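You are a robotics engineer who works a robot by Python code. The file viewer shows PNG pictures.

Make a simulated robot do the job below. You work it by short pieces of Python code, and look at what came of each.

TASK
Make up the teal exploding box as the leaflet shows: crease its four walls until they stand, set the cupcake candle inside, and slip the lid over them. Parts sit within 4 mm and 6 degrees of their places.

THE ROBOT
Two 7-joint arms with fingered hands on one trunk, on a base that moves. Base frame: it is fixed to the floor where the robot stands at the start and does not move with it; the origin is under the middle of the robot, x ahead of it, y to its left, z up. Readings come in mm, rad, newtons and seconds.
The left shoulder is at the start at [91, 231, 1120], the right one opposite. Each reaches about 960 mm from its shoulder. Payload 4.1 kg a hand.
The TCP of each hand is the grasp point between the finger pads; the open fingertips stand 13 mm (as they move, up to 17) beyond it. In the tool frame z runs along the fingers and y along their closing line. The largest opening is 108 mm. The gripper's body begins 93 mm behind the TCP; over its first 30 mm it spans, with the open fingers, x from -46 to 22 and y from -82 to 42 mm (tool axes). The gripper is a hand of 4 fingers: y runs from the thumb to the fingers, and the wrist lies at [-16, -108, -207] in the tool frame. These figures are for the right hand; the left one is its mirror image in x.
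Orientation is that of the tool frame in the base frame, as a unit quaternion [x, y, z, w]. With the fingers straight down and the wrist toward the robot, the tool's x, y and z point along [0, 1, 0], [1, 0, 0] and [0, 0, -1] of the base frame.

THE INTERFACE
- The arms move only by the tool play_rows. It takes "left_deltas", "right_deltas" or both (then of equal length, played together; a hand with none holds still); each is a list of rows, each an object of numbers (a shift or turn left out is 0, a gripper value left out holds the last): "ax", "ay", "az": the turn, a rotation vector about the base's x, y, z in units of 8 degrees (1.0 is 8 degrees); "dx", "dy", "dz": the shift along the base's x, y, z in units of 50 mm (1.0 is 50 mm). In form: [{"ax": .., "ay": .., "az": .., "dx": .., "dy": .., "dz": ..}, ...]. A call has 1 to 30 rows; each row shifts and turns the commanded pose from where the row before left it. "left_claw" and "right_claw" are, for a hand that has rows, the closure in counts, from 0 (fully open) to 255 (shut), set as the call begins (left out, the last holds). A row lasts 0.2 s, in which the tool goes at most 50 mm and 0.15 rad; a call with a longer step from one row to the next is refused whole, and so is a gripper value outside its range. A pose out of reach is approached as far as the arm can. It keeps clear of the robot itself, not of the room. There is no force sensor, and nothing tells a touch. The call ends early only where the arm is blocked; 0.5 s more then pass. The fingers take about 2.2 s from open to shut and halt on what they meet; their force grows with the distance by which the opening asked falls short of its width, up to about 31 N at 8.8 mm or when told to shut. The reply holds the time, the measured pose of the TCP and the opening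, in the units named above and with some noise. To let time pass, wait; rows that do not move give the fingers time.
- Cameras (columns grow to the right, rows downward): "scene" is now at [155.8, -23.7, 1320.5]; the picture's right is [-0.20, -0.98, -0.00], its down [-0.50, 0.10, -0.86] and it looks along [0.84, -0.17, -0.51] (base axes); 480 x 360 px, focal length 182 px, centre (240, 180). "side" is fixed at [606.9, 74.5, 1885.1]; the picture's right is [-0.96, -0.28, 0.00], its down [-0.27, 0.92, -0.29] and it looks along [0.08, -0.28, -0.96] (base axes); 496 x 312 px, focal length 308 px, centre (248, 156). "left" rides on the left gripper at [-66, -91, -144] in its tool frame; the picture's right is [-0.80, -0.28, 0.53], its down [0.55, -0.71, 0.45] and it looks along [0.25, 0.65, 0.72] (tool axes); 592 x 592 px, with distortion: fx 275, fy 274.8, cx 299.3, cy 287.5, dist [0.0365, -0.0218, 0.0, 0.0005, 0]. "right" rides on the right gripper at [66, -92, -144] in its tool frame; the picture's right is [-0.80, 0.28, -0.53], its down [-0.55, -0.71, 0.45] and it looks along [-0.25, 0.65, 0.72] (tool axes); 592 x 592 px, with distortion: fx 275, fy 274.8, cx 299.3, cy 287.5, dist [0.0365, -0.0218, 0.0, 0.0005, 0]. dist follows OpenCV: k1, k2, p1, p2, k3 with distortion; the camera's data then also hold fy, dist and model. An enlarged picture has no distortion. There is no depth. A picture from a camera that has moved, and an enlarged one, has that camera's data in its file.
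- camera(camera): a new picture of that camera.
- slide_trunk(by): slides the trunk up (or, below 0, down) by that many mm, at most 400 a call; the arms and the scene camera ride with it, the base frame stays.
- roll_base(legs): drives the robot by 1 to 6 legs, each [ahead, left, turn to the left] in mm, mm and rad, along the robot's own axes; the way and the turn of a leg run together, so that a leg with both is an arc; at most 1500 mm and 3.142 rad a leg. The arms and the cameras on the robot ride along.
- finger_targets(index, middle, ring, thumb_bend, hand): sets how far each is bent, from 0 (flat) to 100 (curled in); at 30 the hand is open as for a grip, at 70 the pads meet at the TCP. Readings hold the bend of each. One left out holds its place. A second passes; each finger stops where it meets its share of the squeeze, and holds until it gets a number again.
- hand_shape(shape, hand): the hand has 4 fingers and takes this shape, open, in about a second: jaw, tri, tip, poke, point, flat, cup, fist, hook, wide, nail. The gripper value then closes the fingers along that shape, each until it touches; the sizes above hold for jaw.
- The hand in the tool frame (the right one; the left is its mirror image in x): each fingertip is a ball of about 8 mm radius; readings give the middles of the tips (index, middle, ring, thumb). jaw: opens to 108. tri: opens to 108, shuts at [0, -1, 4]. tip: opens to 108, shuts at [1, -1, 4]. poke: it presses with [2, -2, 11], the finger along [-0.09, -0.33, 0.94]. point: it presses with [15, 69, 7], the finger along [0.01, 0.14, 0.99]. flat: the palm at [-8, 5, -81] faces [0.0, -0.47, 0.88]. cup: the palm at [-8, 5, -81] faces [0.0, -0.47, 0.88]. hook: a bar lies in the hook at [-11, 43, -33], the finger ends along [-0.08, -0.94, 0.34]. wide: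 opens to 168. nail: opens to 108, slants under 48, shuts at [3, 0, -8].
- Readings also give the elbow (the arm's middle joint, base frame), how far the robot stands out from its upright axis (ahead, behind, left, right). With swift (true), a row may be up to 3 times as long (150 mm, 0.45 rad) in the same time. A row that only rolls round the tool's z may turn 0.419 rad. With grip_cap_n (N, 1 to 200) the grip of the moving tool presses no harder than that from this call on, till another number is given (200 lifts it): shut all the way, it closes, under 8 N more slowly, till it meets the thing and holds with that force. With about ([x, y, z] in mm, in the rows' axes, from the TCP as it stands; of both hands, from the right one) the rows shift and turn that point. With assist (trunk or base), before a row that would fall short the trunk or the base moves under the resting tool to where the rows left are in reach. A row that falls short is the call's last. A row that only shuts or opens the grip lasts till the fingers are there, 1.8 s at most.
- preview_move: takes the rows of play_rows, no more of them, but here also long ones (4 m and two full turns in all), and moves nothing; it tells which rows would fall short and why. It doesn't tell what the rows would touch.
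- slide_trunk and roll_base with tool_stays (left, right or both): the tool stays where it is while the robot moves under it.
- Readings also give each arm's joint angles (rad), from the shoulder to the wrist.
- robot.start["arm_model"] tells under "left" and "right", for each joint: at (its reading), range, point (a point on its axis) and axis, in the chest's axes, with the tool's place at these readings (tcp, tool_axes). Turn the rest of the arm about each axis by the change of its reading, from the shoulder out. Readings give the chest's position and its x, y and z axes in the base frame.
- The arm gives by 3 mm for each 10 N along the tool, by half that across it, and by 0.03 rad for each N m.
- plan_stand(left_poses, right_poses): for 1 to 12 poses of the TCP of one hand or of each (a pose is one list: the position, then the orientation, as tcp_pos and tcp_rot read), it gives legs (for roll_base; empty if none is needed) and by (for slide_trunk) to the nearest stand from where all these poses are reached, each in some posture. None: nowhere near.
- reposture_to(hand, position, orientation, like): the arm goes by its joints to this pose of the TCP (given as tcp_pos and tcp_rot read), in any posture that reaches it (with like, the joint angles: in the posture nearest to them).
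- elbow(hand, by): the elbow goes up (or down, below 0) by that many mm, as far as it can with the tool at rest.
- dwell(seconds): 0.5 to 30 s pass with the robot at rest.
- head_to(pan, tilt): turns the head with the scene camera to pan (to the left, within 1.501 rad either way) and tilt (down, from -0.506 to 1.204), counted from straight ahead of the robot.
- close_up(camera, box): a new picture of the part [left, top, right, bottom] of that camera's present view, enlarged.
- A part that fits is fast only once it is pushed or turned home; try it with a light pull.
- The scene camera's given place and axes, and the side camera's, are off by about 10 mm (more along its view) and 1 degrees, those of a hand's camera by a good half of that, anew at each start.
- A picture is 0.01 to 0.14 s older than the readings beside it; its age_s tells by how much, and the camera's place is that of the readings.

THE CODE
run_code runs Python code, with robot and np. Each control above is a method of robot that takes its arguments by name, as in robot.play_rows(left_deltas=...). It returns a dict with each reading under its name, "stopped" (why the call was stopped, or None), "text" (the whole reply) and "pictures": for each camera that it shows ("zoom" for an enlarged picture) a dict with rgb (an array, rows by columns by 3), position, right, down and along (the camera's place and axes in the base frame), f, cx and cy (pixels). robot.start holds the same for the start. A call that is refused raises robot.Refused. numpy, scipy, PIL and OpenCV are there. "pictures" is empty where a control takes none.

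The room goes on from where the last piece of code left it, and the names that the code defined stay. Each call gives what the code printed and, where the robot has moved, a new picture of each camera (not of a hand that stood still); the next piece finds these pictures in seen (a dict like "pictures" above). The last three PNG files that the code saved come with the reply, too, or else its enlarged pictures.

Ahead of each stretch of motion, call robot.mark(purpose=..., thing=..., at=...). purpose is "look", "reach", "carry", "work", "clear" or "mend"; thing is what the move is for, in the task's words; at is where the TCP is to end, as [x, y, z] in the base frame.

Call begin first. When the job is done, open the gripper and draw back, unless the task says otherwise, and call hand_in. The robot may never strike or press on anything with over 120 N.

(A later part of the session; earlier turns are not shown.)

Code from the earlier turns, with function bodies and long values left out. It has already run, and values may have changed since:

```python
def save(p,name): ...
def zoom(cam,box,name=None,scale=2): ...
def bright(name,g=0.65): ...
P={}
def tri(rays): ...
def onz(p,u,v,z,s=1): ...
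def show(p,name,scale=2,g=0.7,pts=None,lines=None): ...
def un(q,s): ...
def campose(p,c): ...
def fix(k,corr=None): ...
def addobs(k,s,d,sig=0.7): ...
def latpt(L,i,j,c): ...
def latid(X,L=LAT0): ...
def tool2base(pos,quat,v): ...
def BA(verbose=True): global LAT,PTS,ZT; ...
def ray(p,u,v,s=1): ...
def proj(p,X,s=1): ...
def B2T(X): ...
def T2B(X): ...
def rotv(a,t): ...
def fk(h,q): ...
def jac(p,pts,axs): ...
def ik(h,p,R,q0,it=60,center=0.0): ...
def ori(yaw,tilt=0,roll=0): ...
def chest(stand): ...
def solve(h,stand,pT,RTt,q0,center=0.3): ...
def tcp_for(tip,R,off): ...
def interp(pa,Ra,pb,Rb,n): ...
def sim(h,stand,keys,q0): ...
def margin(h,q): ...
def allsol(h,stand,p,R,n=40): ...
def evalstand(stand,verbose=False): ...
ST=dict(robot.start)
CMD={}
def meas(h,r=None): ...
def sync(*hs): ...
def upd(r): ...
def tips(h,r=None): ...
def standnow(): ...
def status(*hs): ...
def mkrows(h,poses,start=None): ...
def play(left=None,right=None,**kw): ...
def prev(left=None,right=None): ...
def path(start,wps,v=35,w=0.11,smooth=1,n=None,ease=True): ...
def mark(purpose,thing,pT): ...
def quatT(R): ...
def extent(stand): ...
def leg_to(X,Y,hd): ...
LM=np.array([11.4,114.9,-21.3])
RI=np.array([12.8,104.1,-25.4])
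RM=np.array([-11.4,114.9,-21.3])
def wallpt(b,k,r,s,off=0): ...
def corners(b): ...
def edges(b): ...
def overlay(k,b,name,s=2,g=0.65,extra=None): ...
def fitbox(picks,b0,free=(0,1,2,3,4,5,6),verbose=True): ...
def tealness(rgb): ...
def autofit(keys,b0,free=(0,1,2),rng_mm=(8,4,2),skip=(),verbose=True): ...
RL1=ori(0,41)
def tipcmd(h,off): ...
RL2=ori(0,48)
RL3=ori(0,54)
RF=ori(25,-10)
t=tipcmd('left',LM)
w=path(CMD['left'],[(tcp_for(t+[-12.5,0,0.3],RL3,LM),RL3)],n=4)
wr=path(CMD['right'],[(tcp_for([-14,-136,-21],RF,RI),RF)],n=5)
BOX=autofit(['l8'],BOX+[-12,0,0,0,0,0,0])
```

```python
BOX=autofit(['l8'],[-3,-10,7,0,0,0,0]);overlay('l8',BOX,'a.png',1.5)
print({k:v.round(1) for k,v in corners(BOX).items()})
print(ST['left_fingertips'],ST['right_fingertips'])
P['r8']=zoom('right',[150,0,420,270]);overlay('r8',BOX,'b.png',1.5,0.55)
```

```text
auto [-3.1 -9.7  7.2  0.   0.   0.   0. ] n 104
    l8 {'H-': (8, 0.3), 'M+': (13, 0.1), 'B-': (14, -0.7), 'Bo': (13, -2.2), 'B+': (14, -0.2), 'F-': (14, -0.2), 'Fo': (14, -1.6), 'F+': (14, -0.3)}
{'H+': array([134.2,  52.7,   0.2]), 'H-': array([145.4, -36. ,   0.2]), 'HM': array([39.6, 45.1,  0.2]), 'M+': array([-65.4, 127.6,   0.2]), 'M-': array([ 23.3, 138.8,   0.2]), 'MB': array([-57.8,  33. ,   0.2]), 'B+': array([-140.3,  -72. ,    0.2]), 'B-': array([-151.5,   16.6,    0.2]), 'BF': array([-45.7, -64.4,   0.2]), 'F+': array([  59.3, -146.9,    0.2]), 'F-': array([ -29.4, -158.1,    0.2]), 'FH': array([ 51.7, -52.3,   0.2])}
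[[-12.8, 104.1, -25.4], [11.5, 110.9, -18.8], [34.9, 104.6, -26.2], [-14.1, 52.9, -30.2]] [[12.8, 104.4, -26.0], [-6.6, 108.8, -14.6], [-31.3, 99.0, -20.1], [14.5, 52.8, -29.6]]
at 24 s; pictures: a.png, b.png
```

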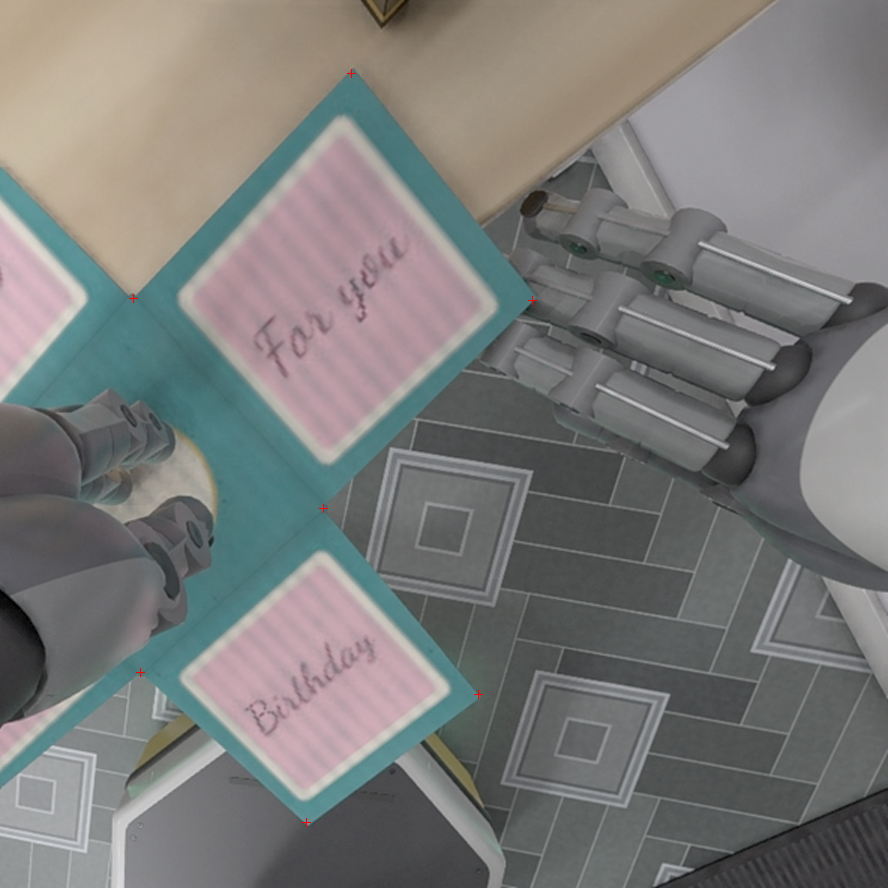

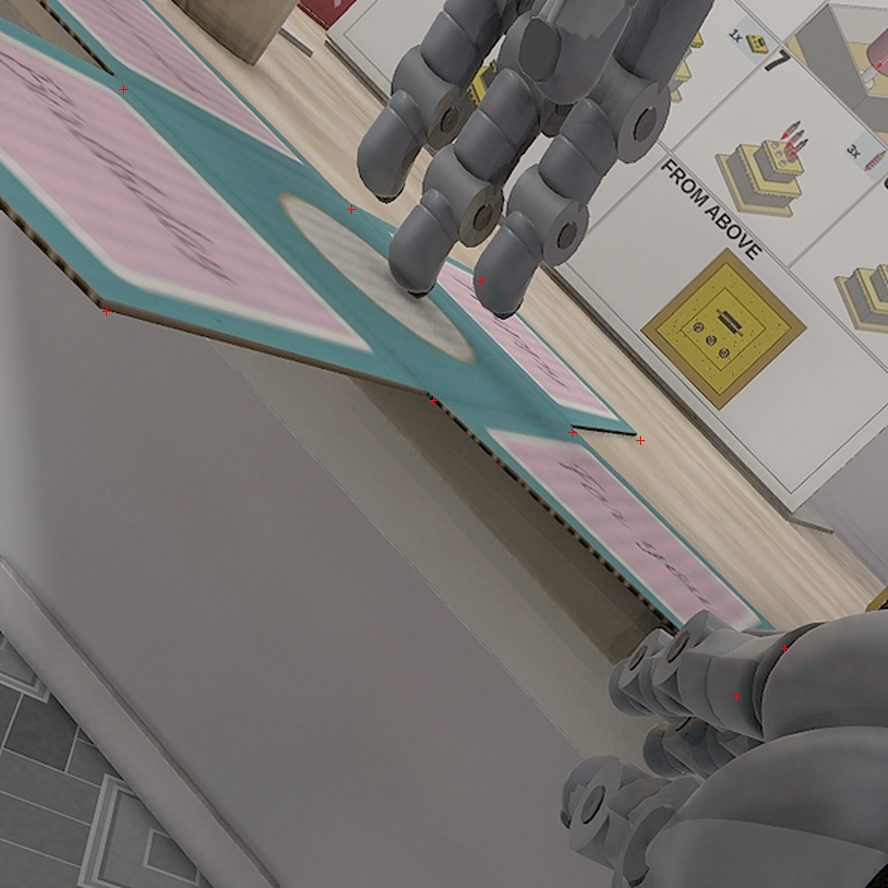

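```python
t=tipcmd('left',LM)
RF=ori(10,-10)
wr=path(CMD['right'],[(CMD['right'][0]+[-16,0,0],CMD['right'][1]),(tcp_for([-17,-141,-22],RF,RM),RF)],v=12,w=0.08)
w=path(CMD['left'],[(tcp_for(t+[9,0,-0.3],RL3,LM),RL3)],n=4)
mark('mend','teal box',w[-1][0]);r=play(left=w,right=wr);status()
P['l9']=zoom('left',[200,40,562,400])
BOX=autofit(['l9'],BOX+[10,0,0,0,0,0,0],rng_mm=(14,6,2));overlay('l9',BOX,'a.png',1.5,extra=tips('right'))
print({k:v.round(1) for k,v in corners(BOX).items()})
```

```text
left T [-67.2 -17.9  88.9] err [-2.9  0.5  5.2] rot err deg [ 0.02 -0.65  0.17] open 0.0 bend [0.0, 0.0, 1.0, 71.0]
    q [ 1.21  0.7  -1.3   1.24 -1.42  1.4  -1.72] elbow [ 30. 330. 354.] tips [[15.4, -30.5, 20.5], [17.2, -6.1, 9.8], [16.2, 17.2, 20.6], [-11.3, -31.9, 64.5]]
right T [-129.2 -148.6  -63.1] err [-2.4  0.1 -0.2] rot err deg [ 0.26 -0.26 -0.16] open 0.0 bend [0.0, 3.0, 0.0, 71.0]
    q [ 0.54  0.64 -0.96  1.73  0.67 -0.68  0.18] elbow [-608. -199.  160.] tips [[-34.7, -119.4, -18.8], [-24.9, -142.5, -31.2], [-24.9, -167.3, -18.6], [-85.7, -126.5, -24.5]]
stand [-549.2  315.6  -40.3  109. ] clock 26.6
auto [ 8.1 -8.6  7.1  0.   0.   0.   0. ] n 103
    l9 {'H-': (8, 0.4), 'M+': (12, 0.1), 'B-': (14, -0.6), 'Bo': (13, -1.9), 'B+': (14, -0.2), 'F-': (14, -0.2), 'Fo': (14, -1.3), 'F+': (14, -0.2)}
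{'H+': array([145.5,  53.6,   0.2]), 'H-': array([156.5, -35.1,   0.2]), 'HM': array([50.9, 46.1,  0.2]), 'M+': array([-54.1, 128.7,   0.2]), 'M-': array([ 34.6, 139.8,   0.2]), 'MB': array([-46.6,  34.1,   0.2]), 'B+': array([-129.2,  -70.8,    0.2]), 'B-': array([-140.3,   17.9,    0.2]), 'BF': array([-34.6, -63.3,   0.2]), 'F+': array([  70.3, -146. ,    0.2]), 'F-': array([ -18.4, -157. ,    0.2]), 'FH': array([ 62.8, -51.4,   0.2])}
at 27 s; pictures: scene, right, left, side, a.png
```

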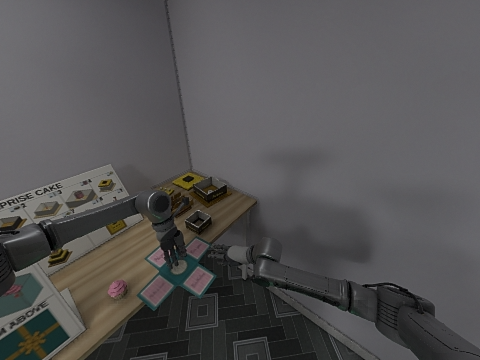

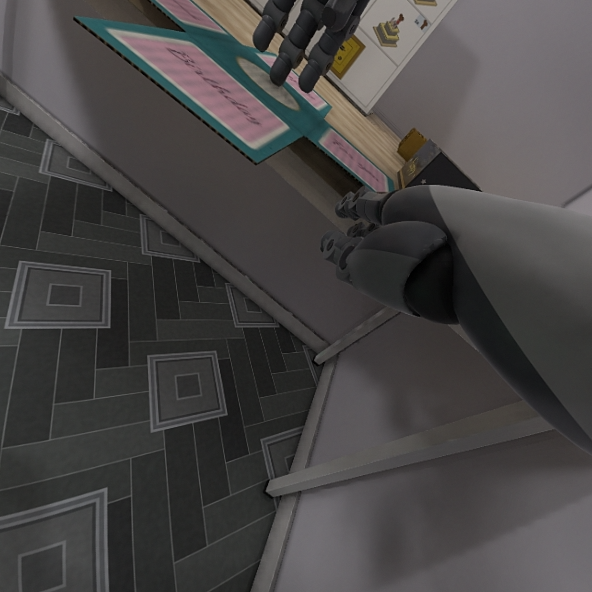

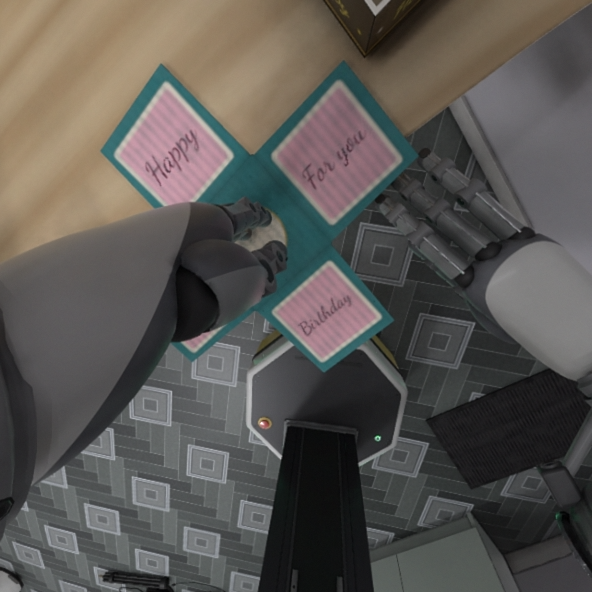

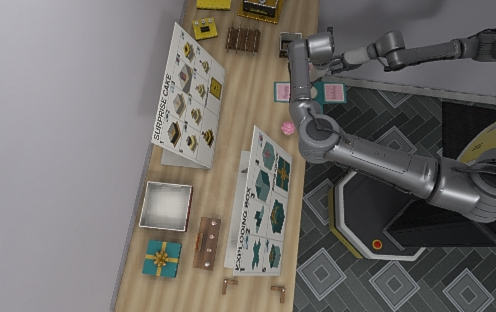

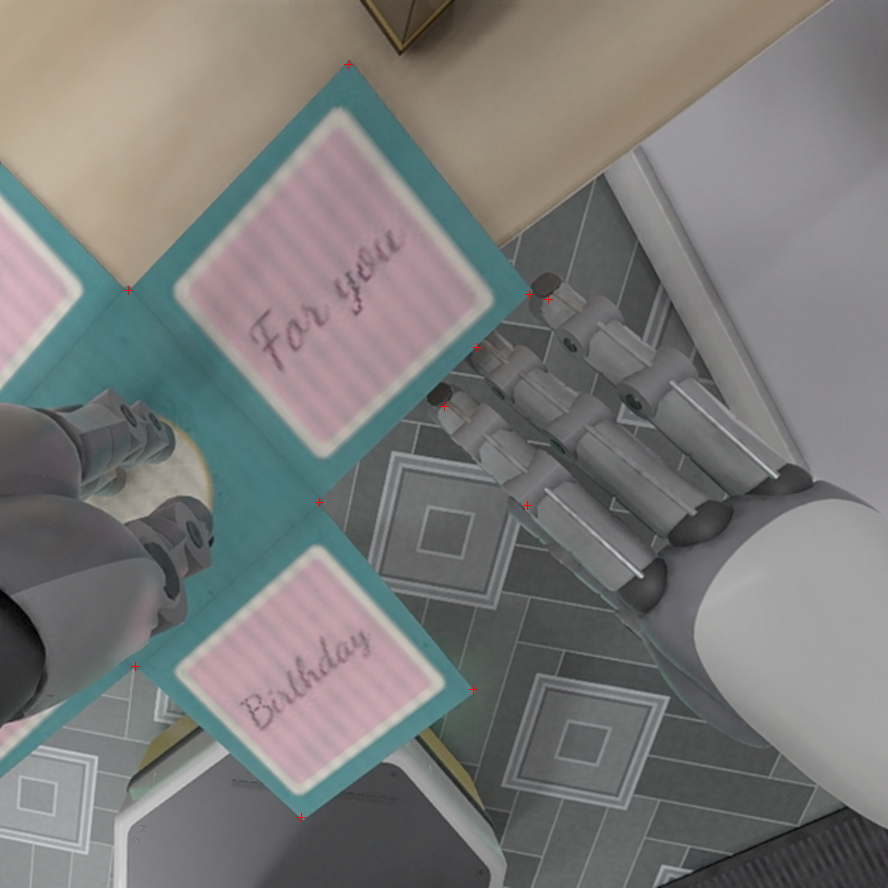

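```python
mark('reach','teal box wall',tcp_for([-12,-138,-20],ori(0,-10),RI))
r=upd(robot.finger_targets(hand='right',middle=10));print(ST['right_fingertips'],ST['right_bend'])
ROFF=np.array([-2.4,0,0])
def arc(b,k,th,r,s,off=9):
    bb=np.array(b,float);bb[3+k]=th;return wallpt(bb,k,r,s,off)
wp=[]
def addwp(tip,yaw,tilt=-10,off=RI): 
    R=ori(yaw,tilt);wp.append((tcp_for(np.array(tip)-ROFF,R,off),R))
q=arc(BOX,3,0,78,-36,20);addwp([-13,q[1],q[2]],0)
w1=path(CMD['right'],wp,v=12,w=0.06)
wp=[]
for th in (0,12,24,36):
    q=arc(BOX,3,th,78,-36,10);addwp([-12.5,q[1],q[2]],0)
w2=path(w1[-1],wp,v=10,smooth=0)
for x in wp: print((x[0]+x[1]@RI).round(1))
r=prev(right=w1+w2)
mark('work','teal box wall',w2[-1][0]);r=play(right=w1+w2);status()
P['l10']=zoom('left',[200,40,562,400]);b=BOX.copy();b[6]=36;overlay('l10',b,'a.png',1.5,extra=tips('right'))
```

```text
[[12.8, 104.4, -26.0], [-9.7, 110.1, -16.0], [-36.0, 105.9, -26.1], [14.5, 52.8, -29.6]] [0.0, 3.0, 0.0, 71.0]
[ -10.1 -139.3   -9.8]
[ -10.1 -139.7    6.6]
[ -10.1 -136.6   22.8]
[ -10.1 -130.3   38. ]
every row is in reach
left T [-64.  -17.5  87.3] err [0.3 0.9 3.6] rot err deg [ 0.01 -1.2   0.24] open 0.0 bend [0.0, 0.0, 1.0, 71.0]
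    q [ 1.21  0.7  -1.3   1.24 -1.43  1.4  -1.72] elbow [ 34. 328. 353.] tips [[19.3, -29.9, 19.7], [23.1, -5.0, 9.4], [20.0, 17.8, 19.8], [-7.9, -31.4, 63.4]]
right T [-109.9 -141.8   -5.5] err [-1.7  1.4 -0.4] rot err deg [-0.26  0.09 -0.03] open 35.6 bend [0.0, 10.0, 0.0, 71.0]
    q [ 0.53  0.56 -0.86  1.83  0.47 -0.92  0.41] elbow [-591. -181.  147.] tips [[-12.9, -129.8, 38.0], [-13.6, -152.5, 19.5], [-10.1, -177.6, 38.6], [-63.0, -127.1, 32.7]]
stand [-549.2  315.6  -40.3  107.8] clock 31.0
at 31 s; pictures: scene, right, side, a.png
```

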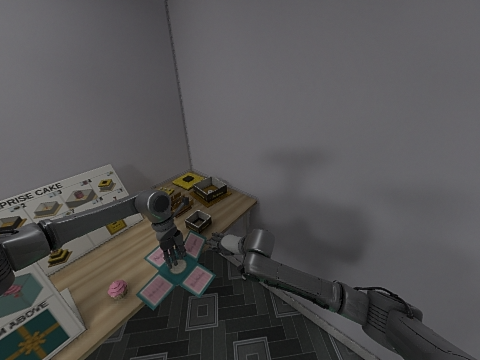

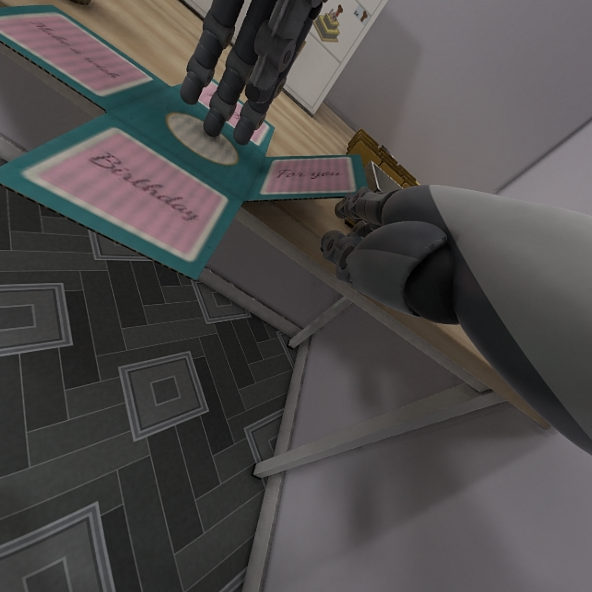

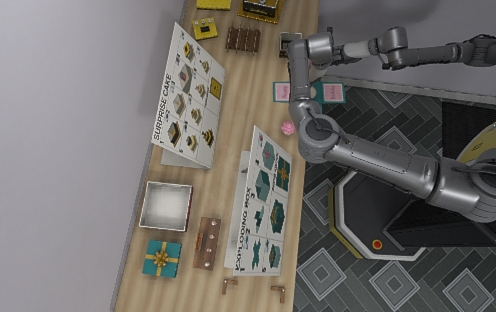

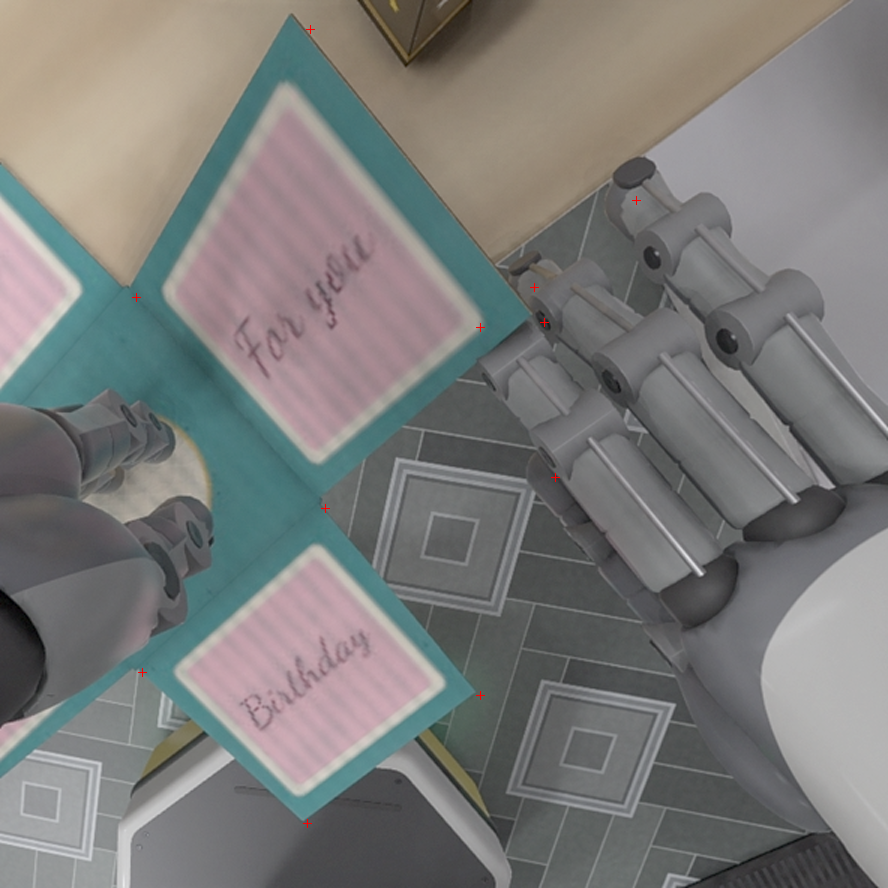

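```python
b=BOX.copy();b[6]=38;b[0]+=4
BOX=autofit(['l10'],b,free=(0,1,2,6))
wp=[]
for th,s,yaw in ((48,-28,3),(60,-20,8),(72,-14,13),(84,-11,17),(95,-10,20)):
    addwp(arc(BOX,3,th,76,s,9),yaw)
w=path(CMD['right'],wp,v=12,smooth=0)
r=prev(right=w)
mark('work','teal box wall',w[-1][0]);r=play(right=w);status()
P['l11']=zoom('left',[200,40,562,400]);P['r11']=zoom('right',[150,0,450,300]);b=BOX.copy();b[6]=95;overlay('l11',b,'a.png',1.5,extra=tips('right'));overlay('r11',b,'b.png',1.5,0.55)
```

```text
auto [11.7 -7.6  7.3  0.   0.   0.  37.5] n 102
    l10 {'H-': (8, 0.0), 'M+': (12, 0.1), 'B-': (14, -0.6), 'Bo': (12, -2.2), 'B+': (14, -0.3), 'F-': (14, -0.0), 'Fo': (14, -0.1), 'F+': (14, -0.2)}
every row is in reach
left T [-63.9 -17.3  87.2] err [0.3 1.1 3.5] rot err deg [ 0.09 -1.13  0.2 ] open 0.0 bend [0.0, 1.0, 1.0, 71.0]
    q [ 1.21  0.7  -1.3   1.24 -1.43  1.4  -1.72] elbow [ 34. 328. 353.] tips [[19.2, -29.7, 19.5], [20.9, -5.6, 8.3], [20.0, 18.0, 19.7], [-7.9, -31.2, 63.2]]
right T [ -77.8 -106.    32. ] err [-0.8 -0.5 -1.6] rot err deg [-0.2  -0.07 -0.05] open 35.8 bend [0.0, 10.0, 0.0, 71.0]
    q [ 0.74  0.62 -0.97  1.81  0.87 -0.84  0.11] elbow [-548. -219.  204.] tips [[10.0, -61.0, 75.8], [16.3, -83.2, 57.1], [28.2, -105.7, 76.2], [-38.8, -76.3, 70.3]]
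stand [-549.2  315.6  -40.3  107.8] clock 33.1
at 33 s; pictures: scene, right, side, a.png, b.png
```

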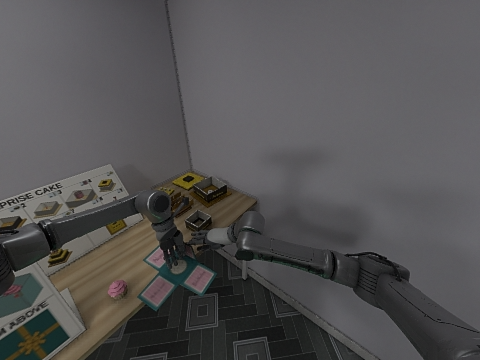

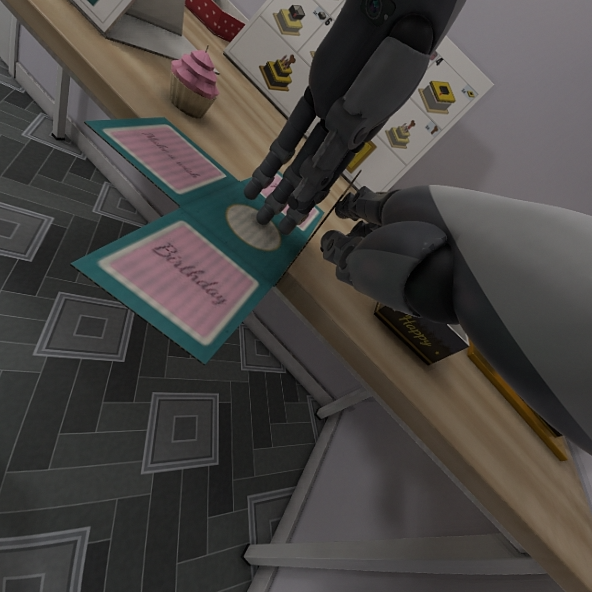

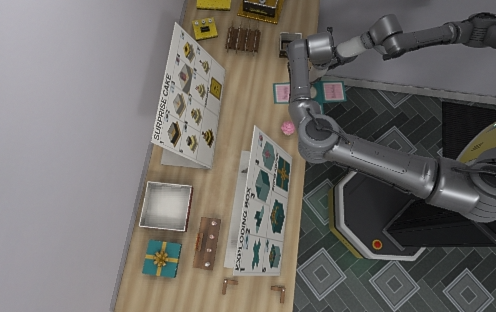

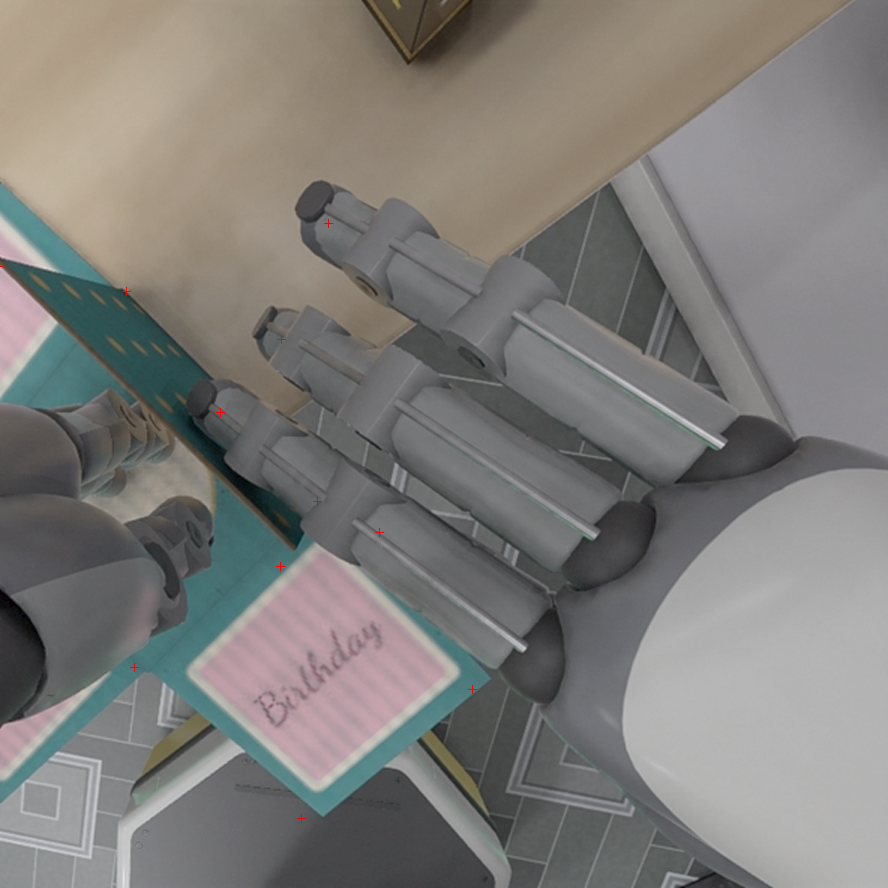

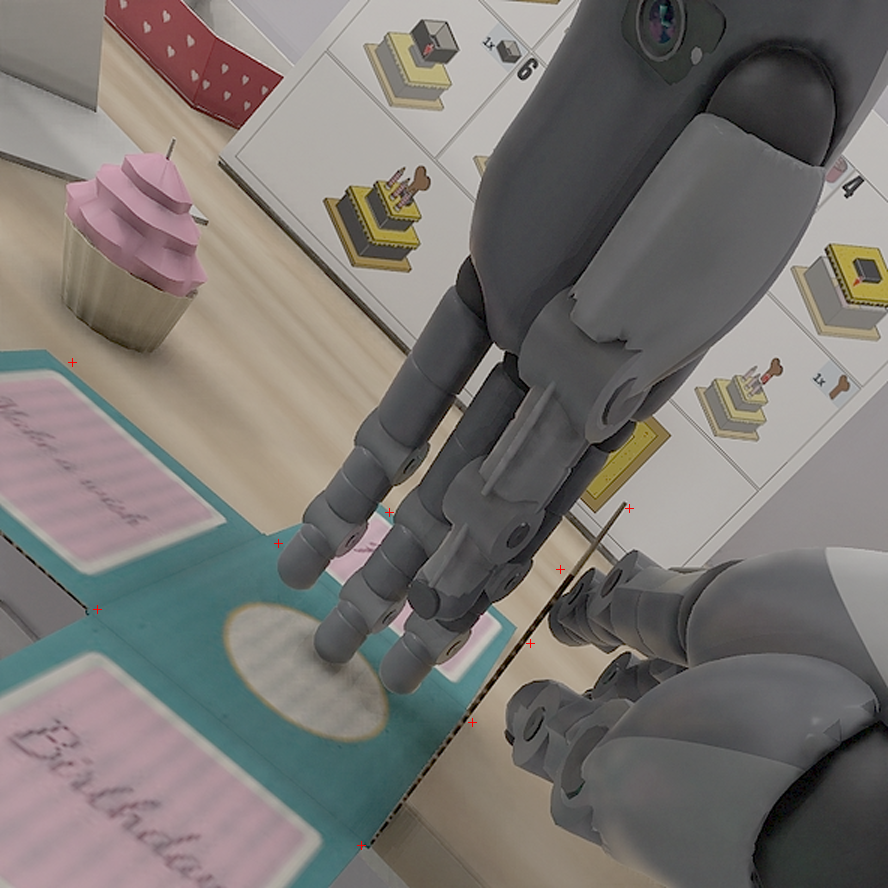

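```python
b=BOX.copy();b[6]=95;b[2]+=3
BOX=autofit(['l11'],b,free=(0,1,2),skip=[('l11',e) for e in (9,10,11)])
print(fitbox([('l11',1.5,{'F+':(2,259),'F-':(297,549)}),('r11',1.5,{'F-':(625,503)})],BOX,free=(6,)))
wp=[]
for th,s,yaw in ((80,-10,18),(60,-14,14)):
    addwp(arc(BOX,3,th,76,s,9),yaw)
w=path(CMD['right'],wp,v=12,smooth=0)
mark('work','teal box wall',w[-1][0]);r=play(right=w);status()
P['l12']=zoom('left',[200,40,562,400]);P['r12']=zoom('right',[150,0,450,300]);b=BOX.copy();b[6]=75;overlay('l12',b,'a.png',1.5,extra=tips('right'));overlay('r12',b,'b.png',1.5,0.55)
```

```text
auto [ 9.5 -8.6  9.8  0.   0.   0.  95. ] n 56
    l11 {'H-': (8, 0.2), 'M+': (14, 0.2), 'B-': (14, 0.1), 'Bo': (14, -1.4), 'B+': (6, 0.3)}
box [ 9.5 -8.6  9.8  0.   0.   0.  93.1] res mm [  0.6   0.3   0.6   0.5 -10.2  18.7]
[ 9.48 -8.59  9.79  0.    0.    0.   93.09]
left T [-65.4 -17.3  87.7] err [-1.2  1.1  4. ] rot err deg [ 0.06 -1.02  0.31] open 0.0 bend [0.0, 0.0, 1.0, 71.0]
    q [ 1.21  0.7  -1.3   1.24 -1.43  1.4  -1.72] elbow [ 34. 328. 353.] tips [[17.6, -29.6, 19.9], [19.3, -4.7, 9.0], [18.3, 18.2, 20.0], [-9.4, -31.0, 63.6]]
right T [ -80.  -139.5   16.8] err [-2.2  1.3 -1.6] rot err deg [-0.11 -0.18  0.11] open 35.9 bend [0.0, 10.0, 0.0, 71.0]
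    q [ 0.7   0.62 -0.94  1.76  0.82 -0.82  0.15] elbow [-557. -219.  197.] tips [[11.9, -103.7, 60.9], [15.9, -126.4, 42.2], [25.4, -150.0, 61.2], [-38.2, -113.9, 55.2]]
stand [-549.2  315.6  -40.3  107.8] clock 34.5
at 34 s; pictures: scene, right, side, a.png, b.png
```

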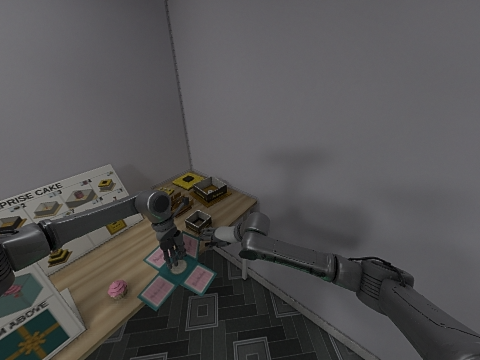

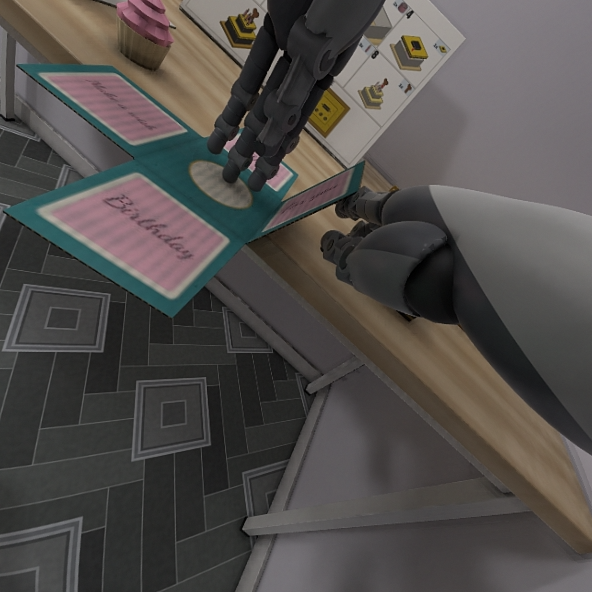

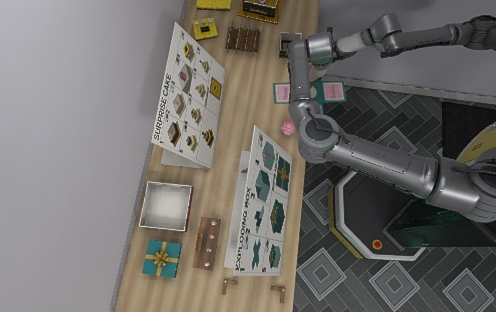

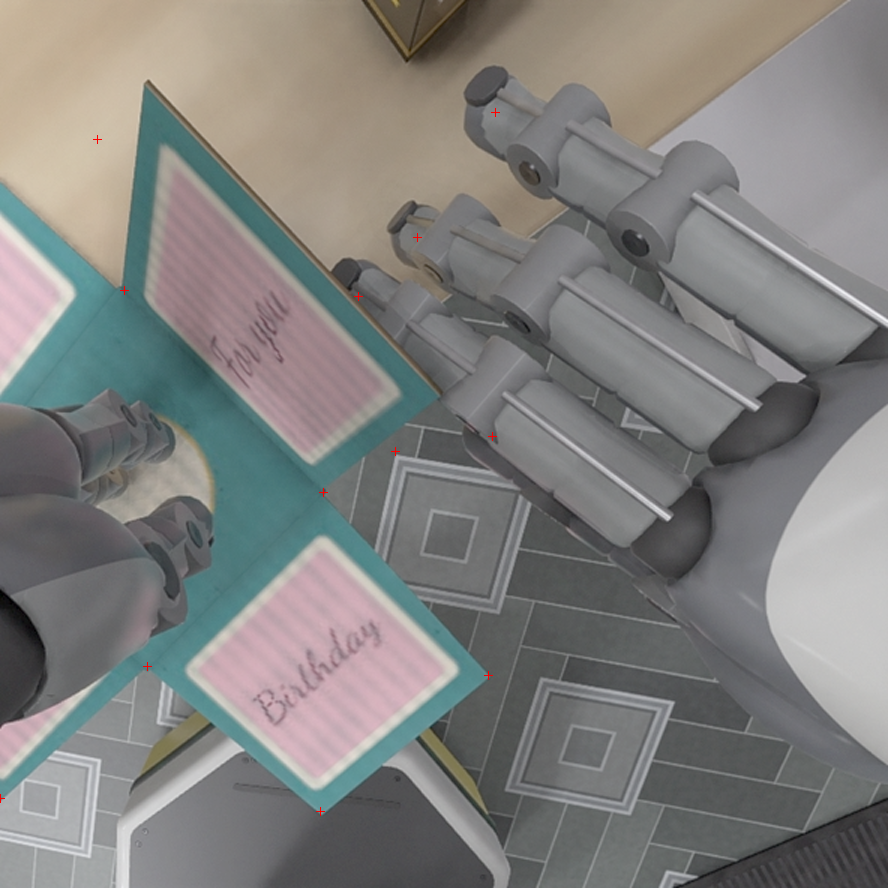

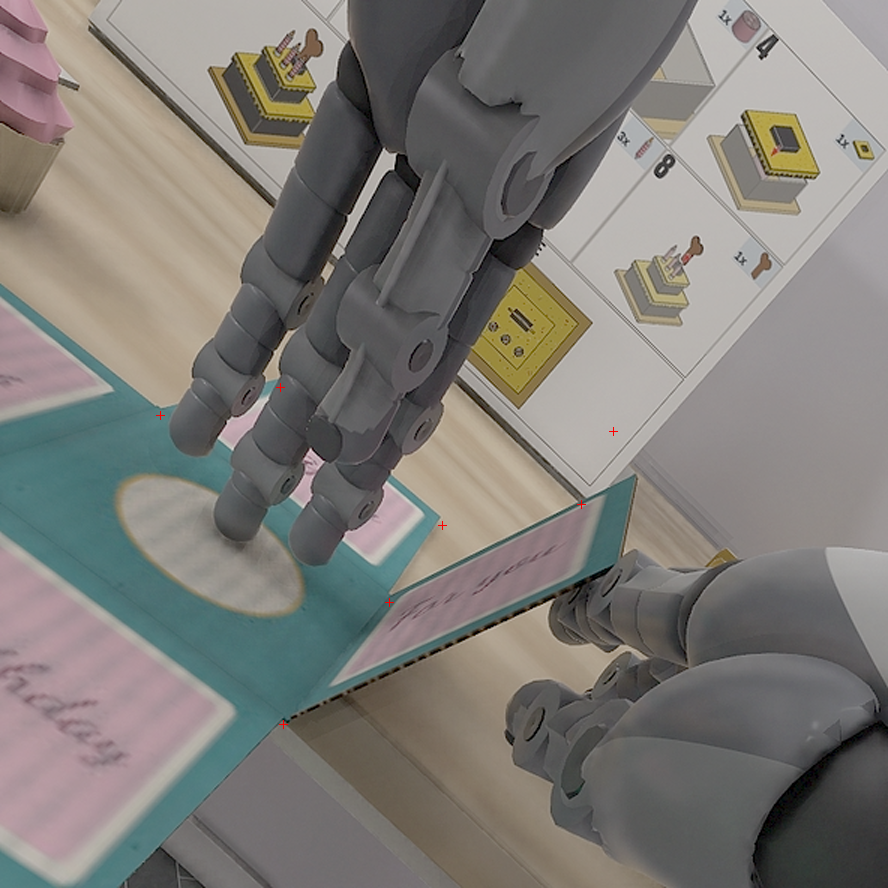

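```python
b=BOX.copy();b[6]=63
BOX=autofit(['l12'],b,free=(0,1,2,6))
wp=[]
for th,s,yaw in ((45,-20,12),(30,-34,8)):
    addwp(arc(BOX,3,th,76,s,9),yaw)
w=path(CMD['right'],wp,v=14,smooth=0)
mark('clear','teal box wall',w[-1][0]);r=play(right=w);status()
P['l13']=zoom('left',[200,40,562,400]);b=BOX.copy();b[6]=55;overlay('l13',b,'a.png',1.5,extra=tips('right'))
for a in (45,55,62): 
    b[6]=a;autofit(['l13'],b,free=(0,1,2,6))
```

```text
auto [ 9.8 -7.6 10.2  0.   0.   0.  65. ] n 105
    l12 {'H-': (7, 0.1), 'M+': (14, 0.1), 'B-': (14, -0.7), 'Bo': (14, -2.2), 'B+': (14, -0.3), 'F-': (14, 0.2), 'Fo': (14, 0.0), 'F+': (14, 0.3)}
left T [-65.4 -17.3  87.3] err [-1.2  1.1  3.6] rot err deg [ 0.04 -0.91  0.43] open 0.0 bend [0.0, 0.0, 1.0, 71.0]
    q [ 1.21  0.7  -1.3   1.24 -1.43  1.4  -1.72] elbow [ 29. 330. 356.] tips [[17.5, -29.4, 19.3], [18.5, -4.6, 8.1], [18.1, 18.3, 19.4], [-9.4, -30.9, 63.1]]
right T [ -98.1 -155.6  -11.9] err [-2.5  2.   0.8] rot err deg [ 0.09 -0.08 -0.06] open 35.9 bend [0.0, 10.0, 0.0, 71.0]
    q [ 0.61  0.61 -0.91  1.75  0.69 -0.8   0.23] elbow [-580. -205.  170.] tips [[-2.8, -130.1, 32.2], [-1.2, -153.1, 13.4], [5.6, -177.6, 32.3], [-53.7, -134.9, 26.5]]
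stand [-549.2  315.6  -40.3  107.8] clock 35.9
auto [10.  -7.7 10.1  0.   0.   0.  57.4] n 103
    l13 {'H-': (7, 0.2), 'M+': (14, 0.1), 'B-': (14, -0.5), 'Bo': (12, -2.0), 'B+': (14, -0.3), 'F-': (14, 0.2), 'Fo': (14, 0.0), 'F+': (14, 0.2)}
auto [10.  -7.7 10.1  0.   0.   0.  57.4] n 103
    l13 {'H-': (7, 0.2), 'M+': (14, 0.1), 'B-': (14, -0.4), 'Bo': (12, -2.0), 'B+': (14, -0.3), 'F-': (14, 0.2), 'Fo': (14, 0.0), 'F+': (14, 0.2)}
auto [10.  -7.7 10.1  0.   0.   0.  57.4] n 103
    l13 {'H-': (7, 0.2), 'M+': (14, 0.1), 'B-': (14, -0.5), 'Bo': (12, -2.0), 'B+': (14, -0.3), 'F-': (14, 0.2), 'Fo': (14, 0.0), 'F+': (14, 0.2)}
at 36 s; pictures: scene, right, side, a.png
```

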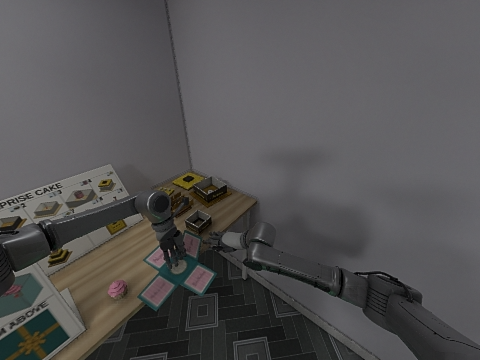

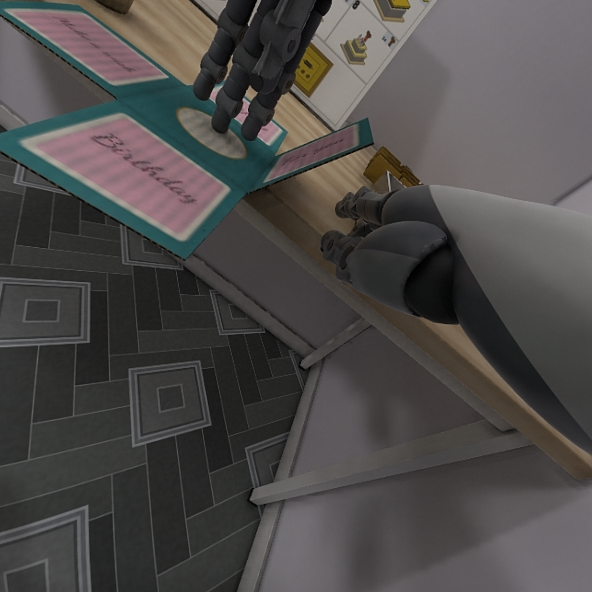

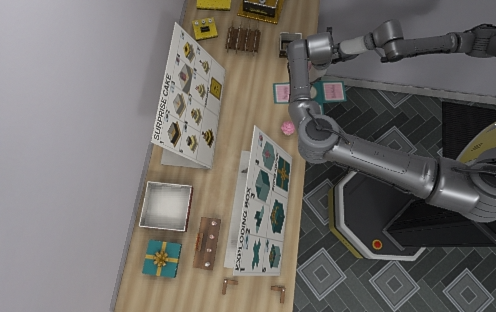

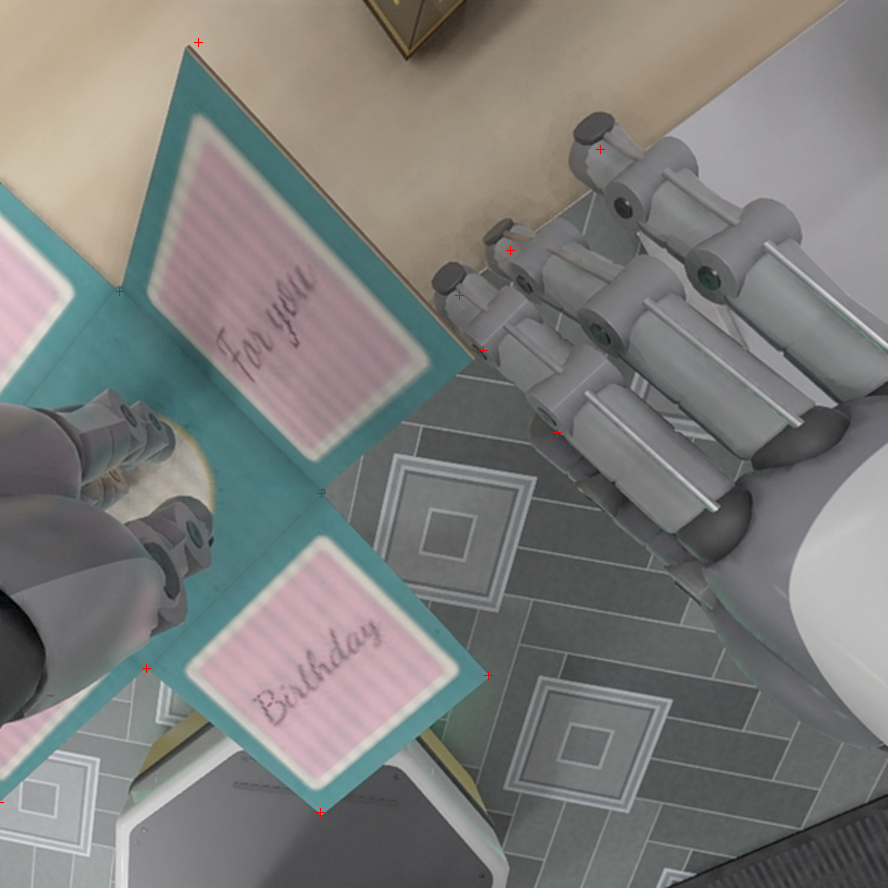

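```python
BOX=np.array([10,-7.7,10.1,0,0,0,57.4])
RR=np.array(ST['right_fingertips'][2]);print(RR)
wp=[]
addwp([-75,-125,42],4);addwp([-95,10,48],-4,off=RR);addwp([-90,100,30],-10,off=RR);addwp([-80,112,-22],-10,off=RR)
q=arc(BOX,1,0,78,18,22);print(q);addwp(q,-10,off=RR)
w1=path(CMD['right'],wp,v=32,smooth=0.6)
wp=[]
for th,s,yaw in ((0,18,-10),(12,18,-10),(24,17,-10),(36,15,-11),(48,15,-12),(60,15,-13),(72,15,-14),(84,15,-15),(93,15,-15)):
    addwp(arc(BOX,1,th,77,s,9),yaw,off=RR)
w2=path(w1[-1],wp,v=13,smooth=0)
r=prev(right=w1+w2)
print([ (x[0]+x[1]@RI).round().tolist() for x in w2])
if 'every row' in r['text']:
    mark('reach','teal box wall',w1[-1][0]);r=play(right=w1);status()
```

```text
[-36.  105.9 -26.1]
[-30.03 114.37 -21.8 ]
every row is in reach
[[-21.0, 162.0, -17.0], [-21.0, 162.0, -5.0], [-21.0, 162.0, 6.0], [-20.0, 160.0, 18.0], [-17.0, 156.0, 29.0], [-15.0, 151.0, 40.0], [-13.0, 144.0, 50.0], [-11.0, 135.0, 58.0], [-8.0, 125.0, 65.0], [-6.0, 114.0, 71.0], [-3.0, 102.0, 75.0], [-1.0, 94.0, 76.0], [-1.0, 91.0, 77.0]]
left T [-65.9 -17.5  87.6] err [-1.6  0.9  3.9] rot err deg [ 0.02 -0.65  0.17] open 0.0 bend [0.0, 1.0, 1.0, 71.0]
    q [ 1.21  0.7  -1.3   1.23 -1.42  1.4  -1.72] elbow [ 32. 328. 358.] tips [[16.7, -30.0, 19.2], [18.0, -5.5, 8.5], [17.5, 17.7, 19.3], [-10.0, -31.4, 63.2]]
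right T [-122.6  167.1  -66.6] err [-2.9 -0.  -0.7] rot err deg [-0.16 -0.12  0.05] open 35.9 bend [0.0, 10.0, 0.0, 71.0]
    q [ 0.21  0.03 -1.21  1.74 -0.38 -1.19  0.83] elbow [-568.   45.   47.] tips [[-24.0, 162.3, -22.5], [-29.6, 139.9, -41.2], [-30.5, 115.6, -23.3], [-74.0, 173.4, -28.2]]
stand [-549.2  315.6  -40.3  108.3] clock 40.7
at 41 s; pictures: scene, right, side
```

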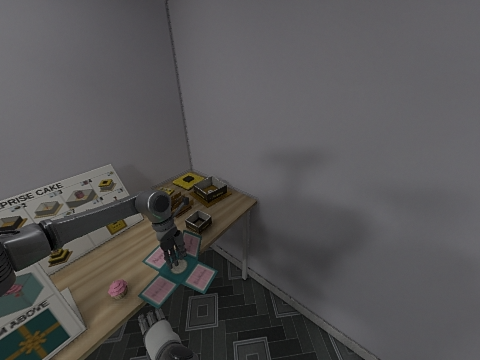

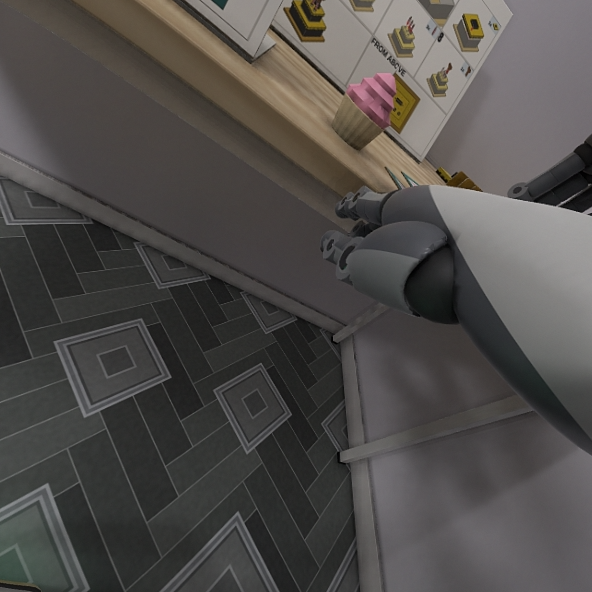

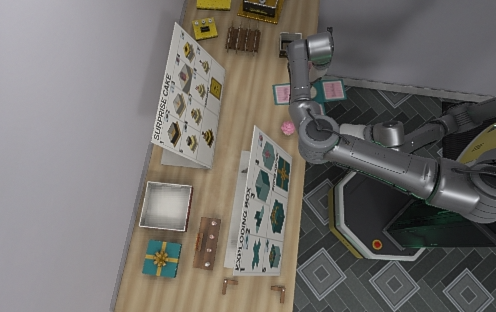

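```python
mark('work','teal box wall',w2[-1][0]);r=play(right=w2);status()
P['s14']=zoom('scene',[135,225,225,305]);P['l14']=zoom('left',[100,40,462,450])
b=BOX.copy();b[4]=93;overlay('s14',b,'a.png',2,0.55,extra=tips('right'));overlay('l14',b,'b.png',1.5,extra=tips('right'))
```

```text
left T [-64.5 -17.2  88.2] err [-0.3  1.2  4.5] rot err deg [-0.08 -0.94  0.2 ] open 0.0 bend [0.0, 0.0, 1.0, 71.0]
    q [ 1.21  0.7  -1.3   1.24 -1.43  1.4  -1.72] elbow [ 30. 327. 356.] tips [[18.4, -29.8, 20.3], [22.8, -5.9, 8.6], [19.2, 17.9, 20.3], [-8.5, -31.2, 64.1]]
right T [-99.5 102.1  32.7] err [-0.5 -1.5 -0.8] rot err deg [-0.17  0.04 -0.08] open 35.9 bend [0.0, 10.0, 0.0, 71.0]
    q [ 0.39  0.05 -1.1   1.93 -0.23 -1.46  0.81] elbow [-515.   -2.   71.] tips [[-1.7, 88.5, 76.6], [-9.3, 66.6, 57.9], [-12.7, 43.0, 76.4], [-50.4, 104.0, 71.0]]
stand [-549.2  315.6  -40.3  108.1] clock 43.8
at 44 s; pictures: scene, right, side, a.png, b.png
```

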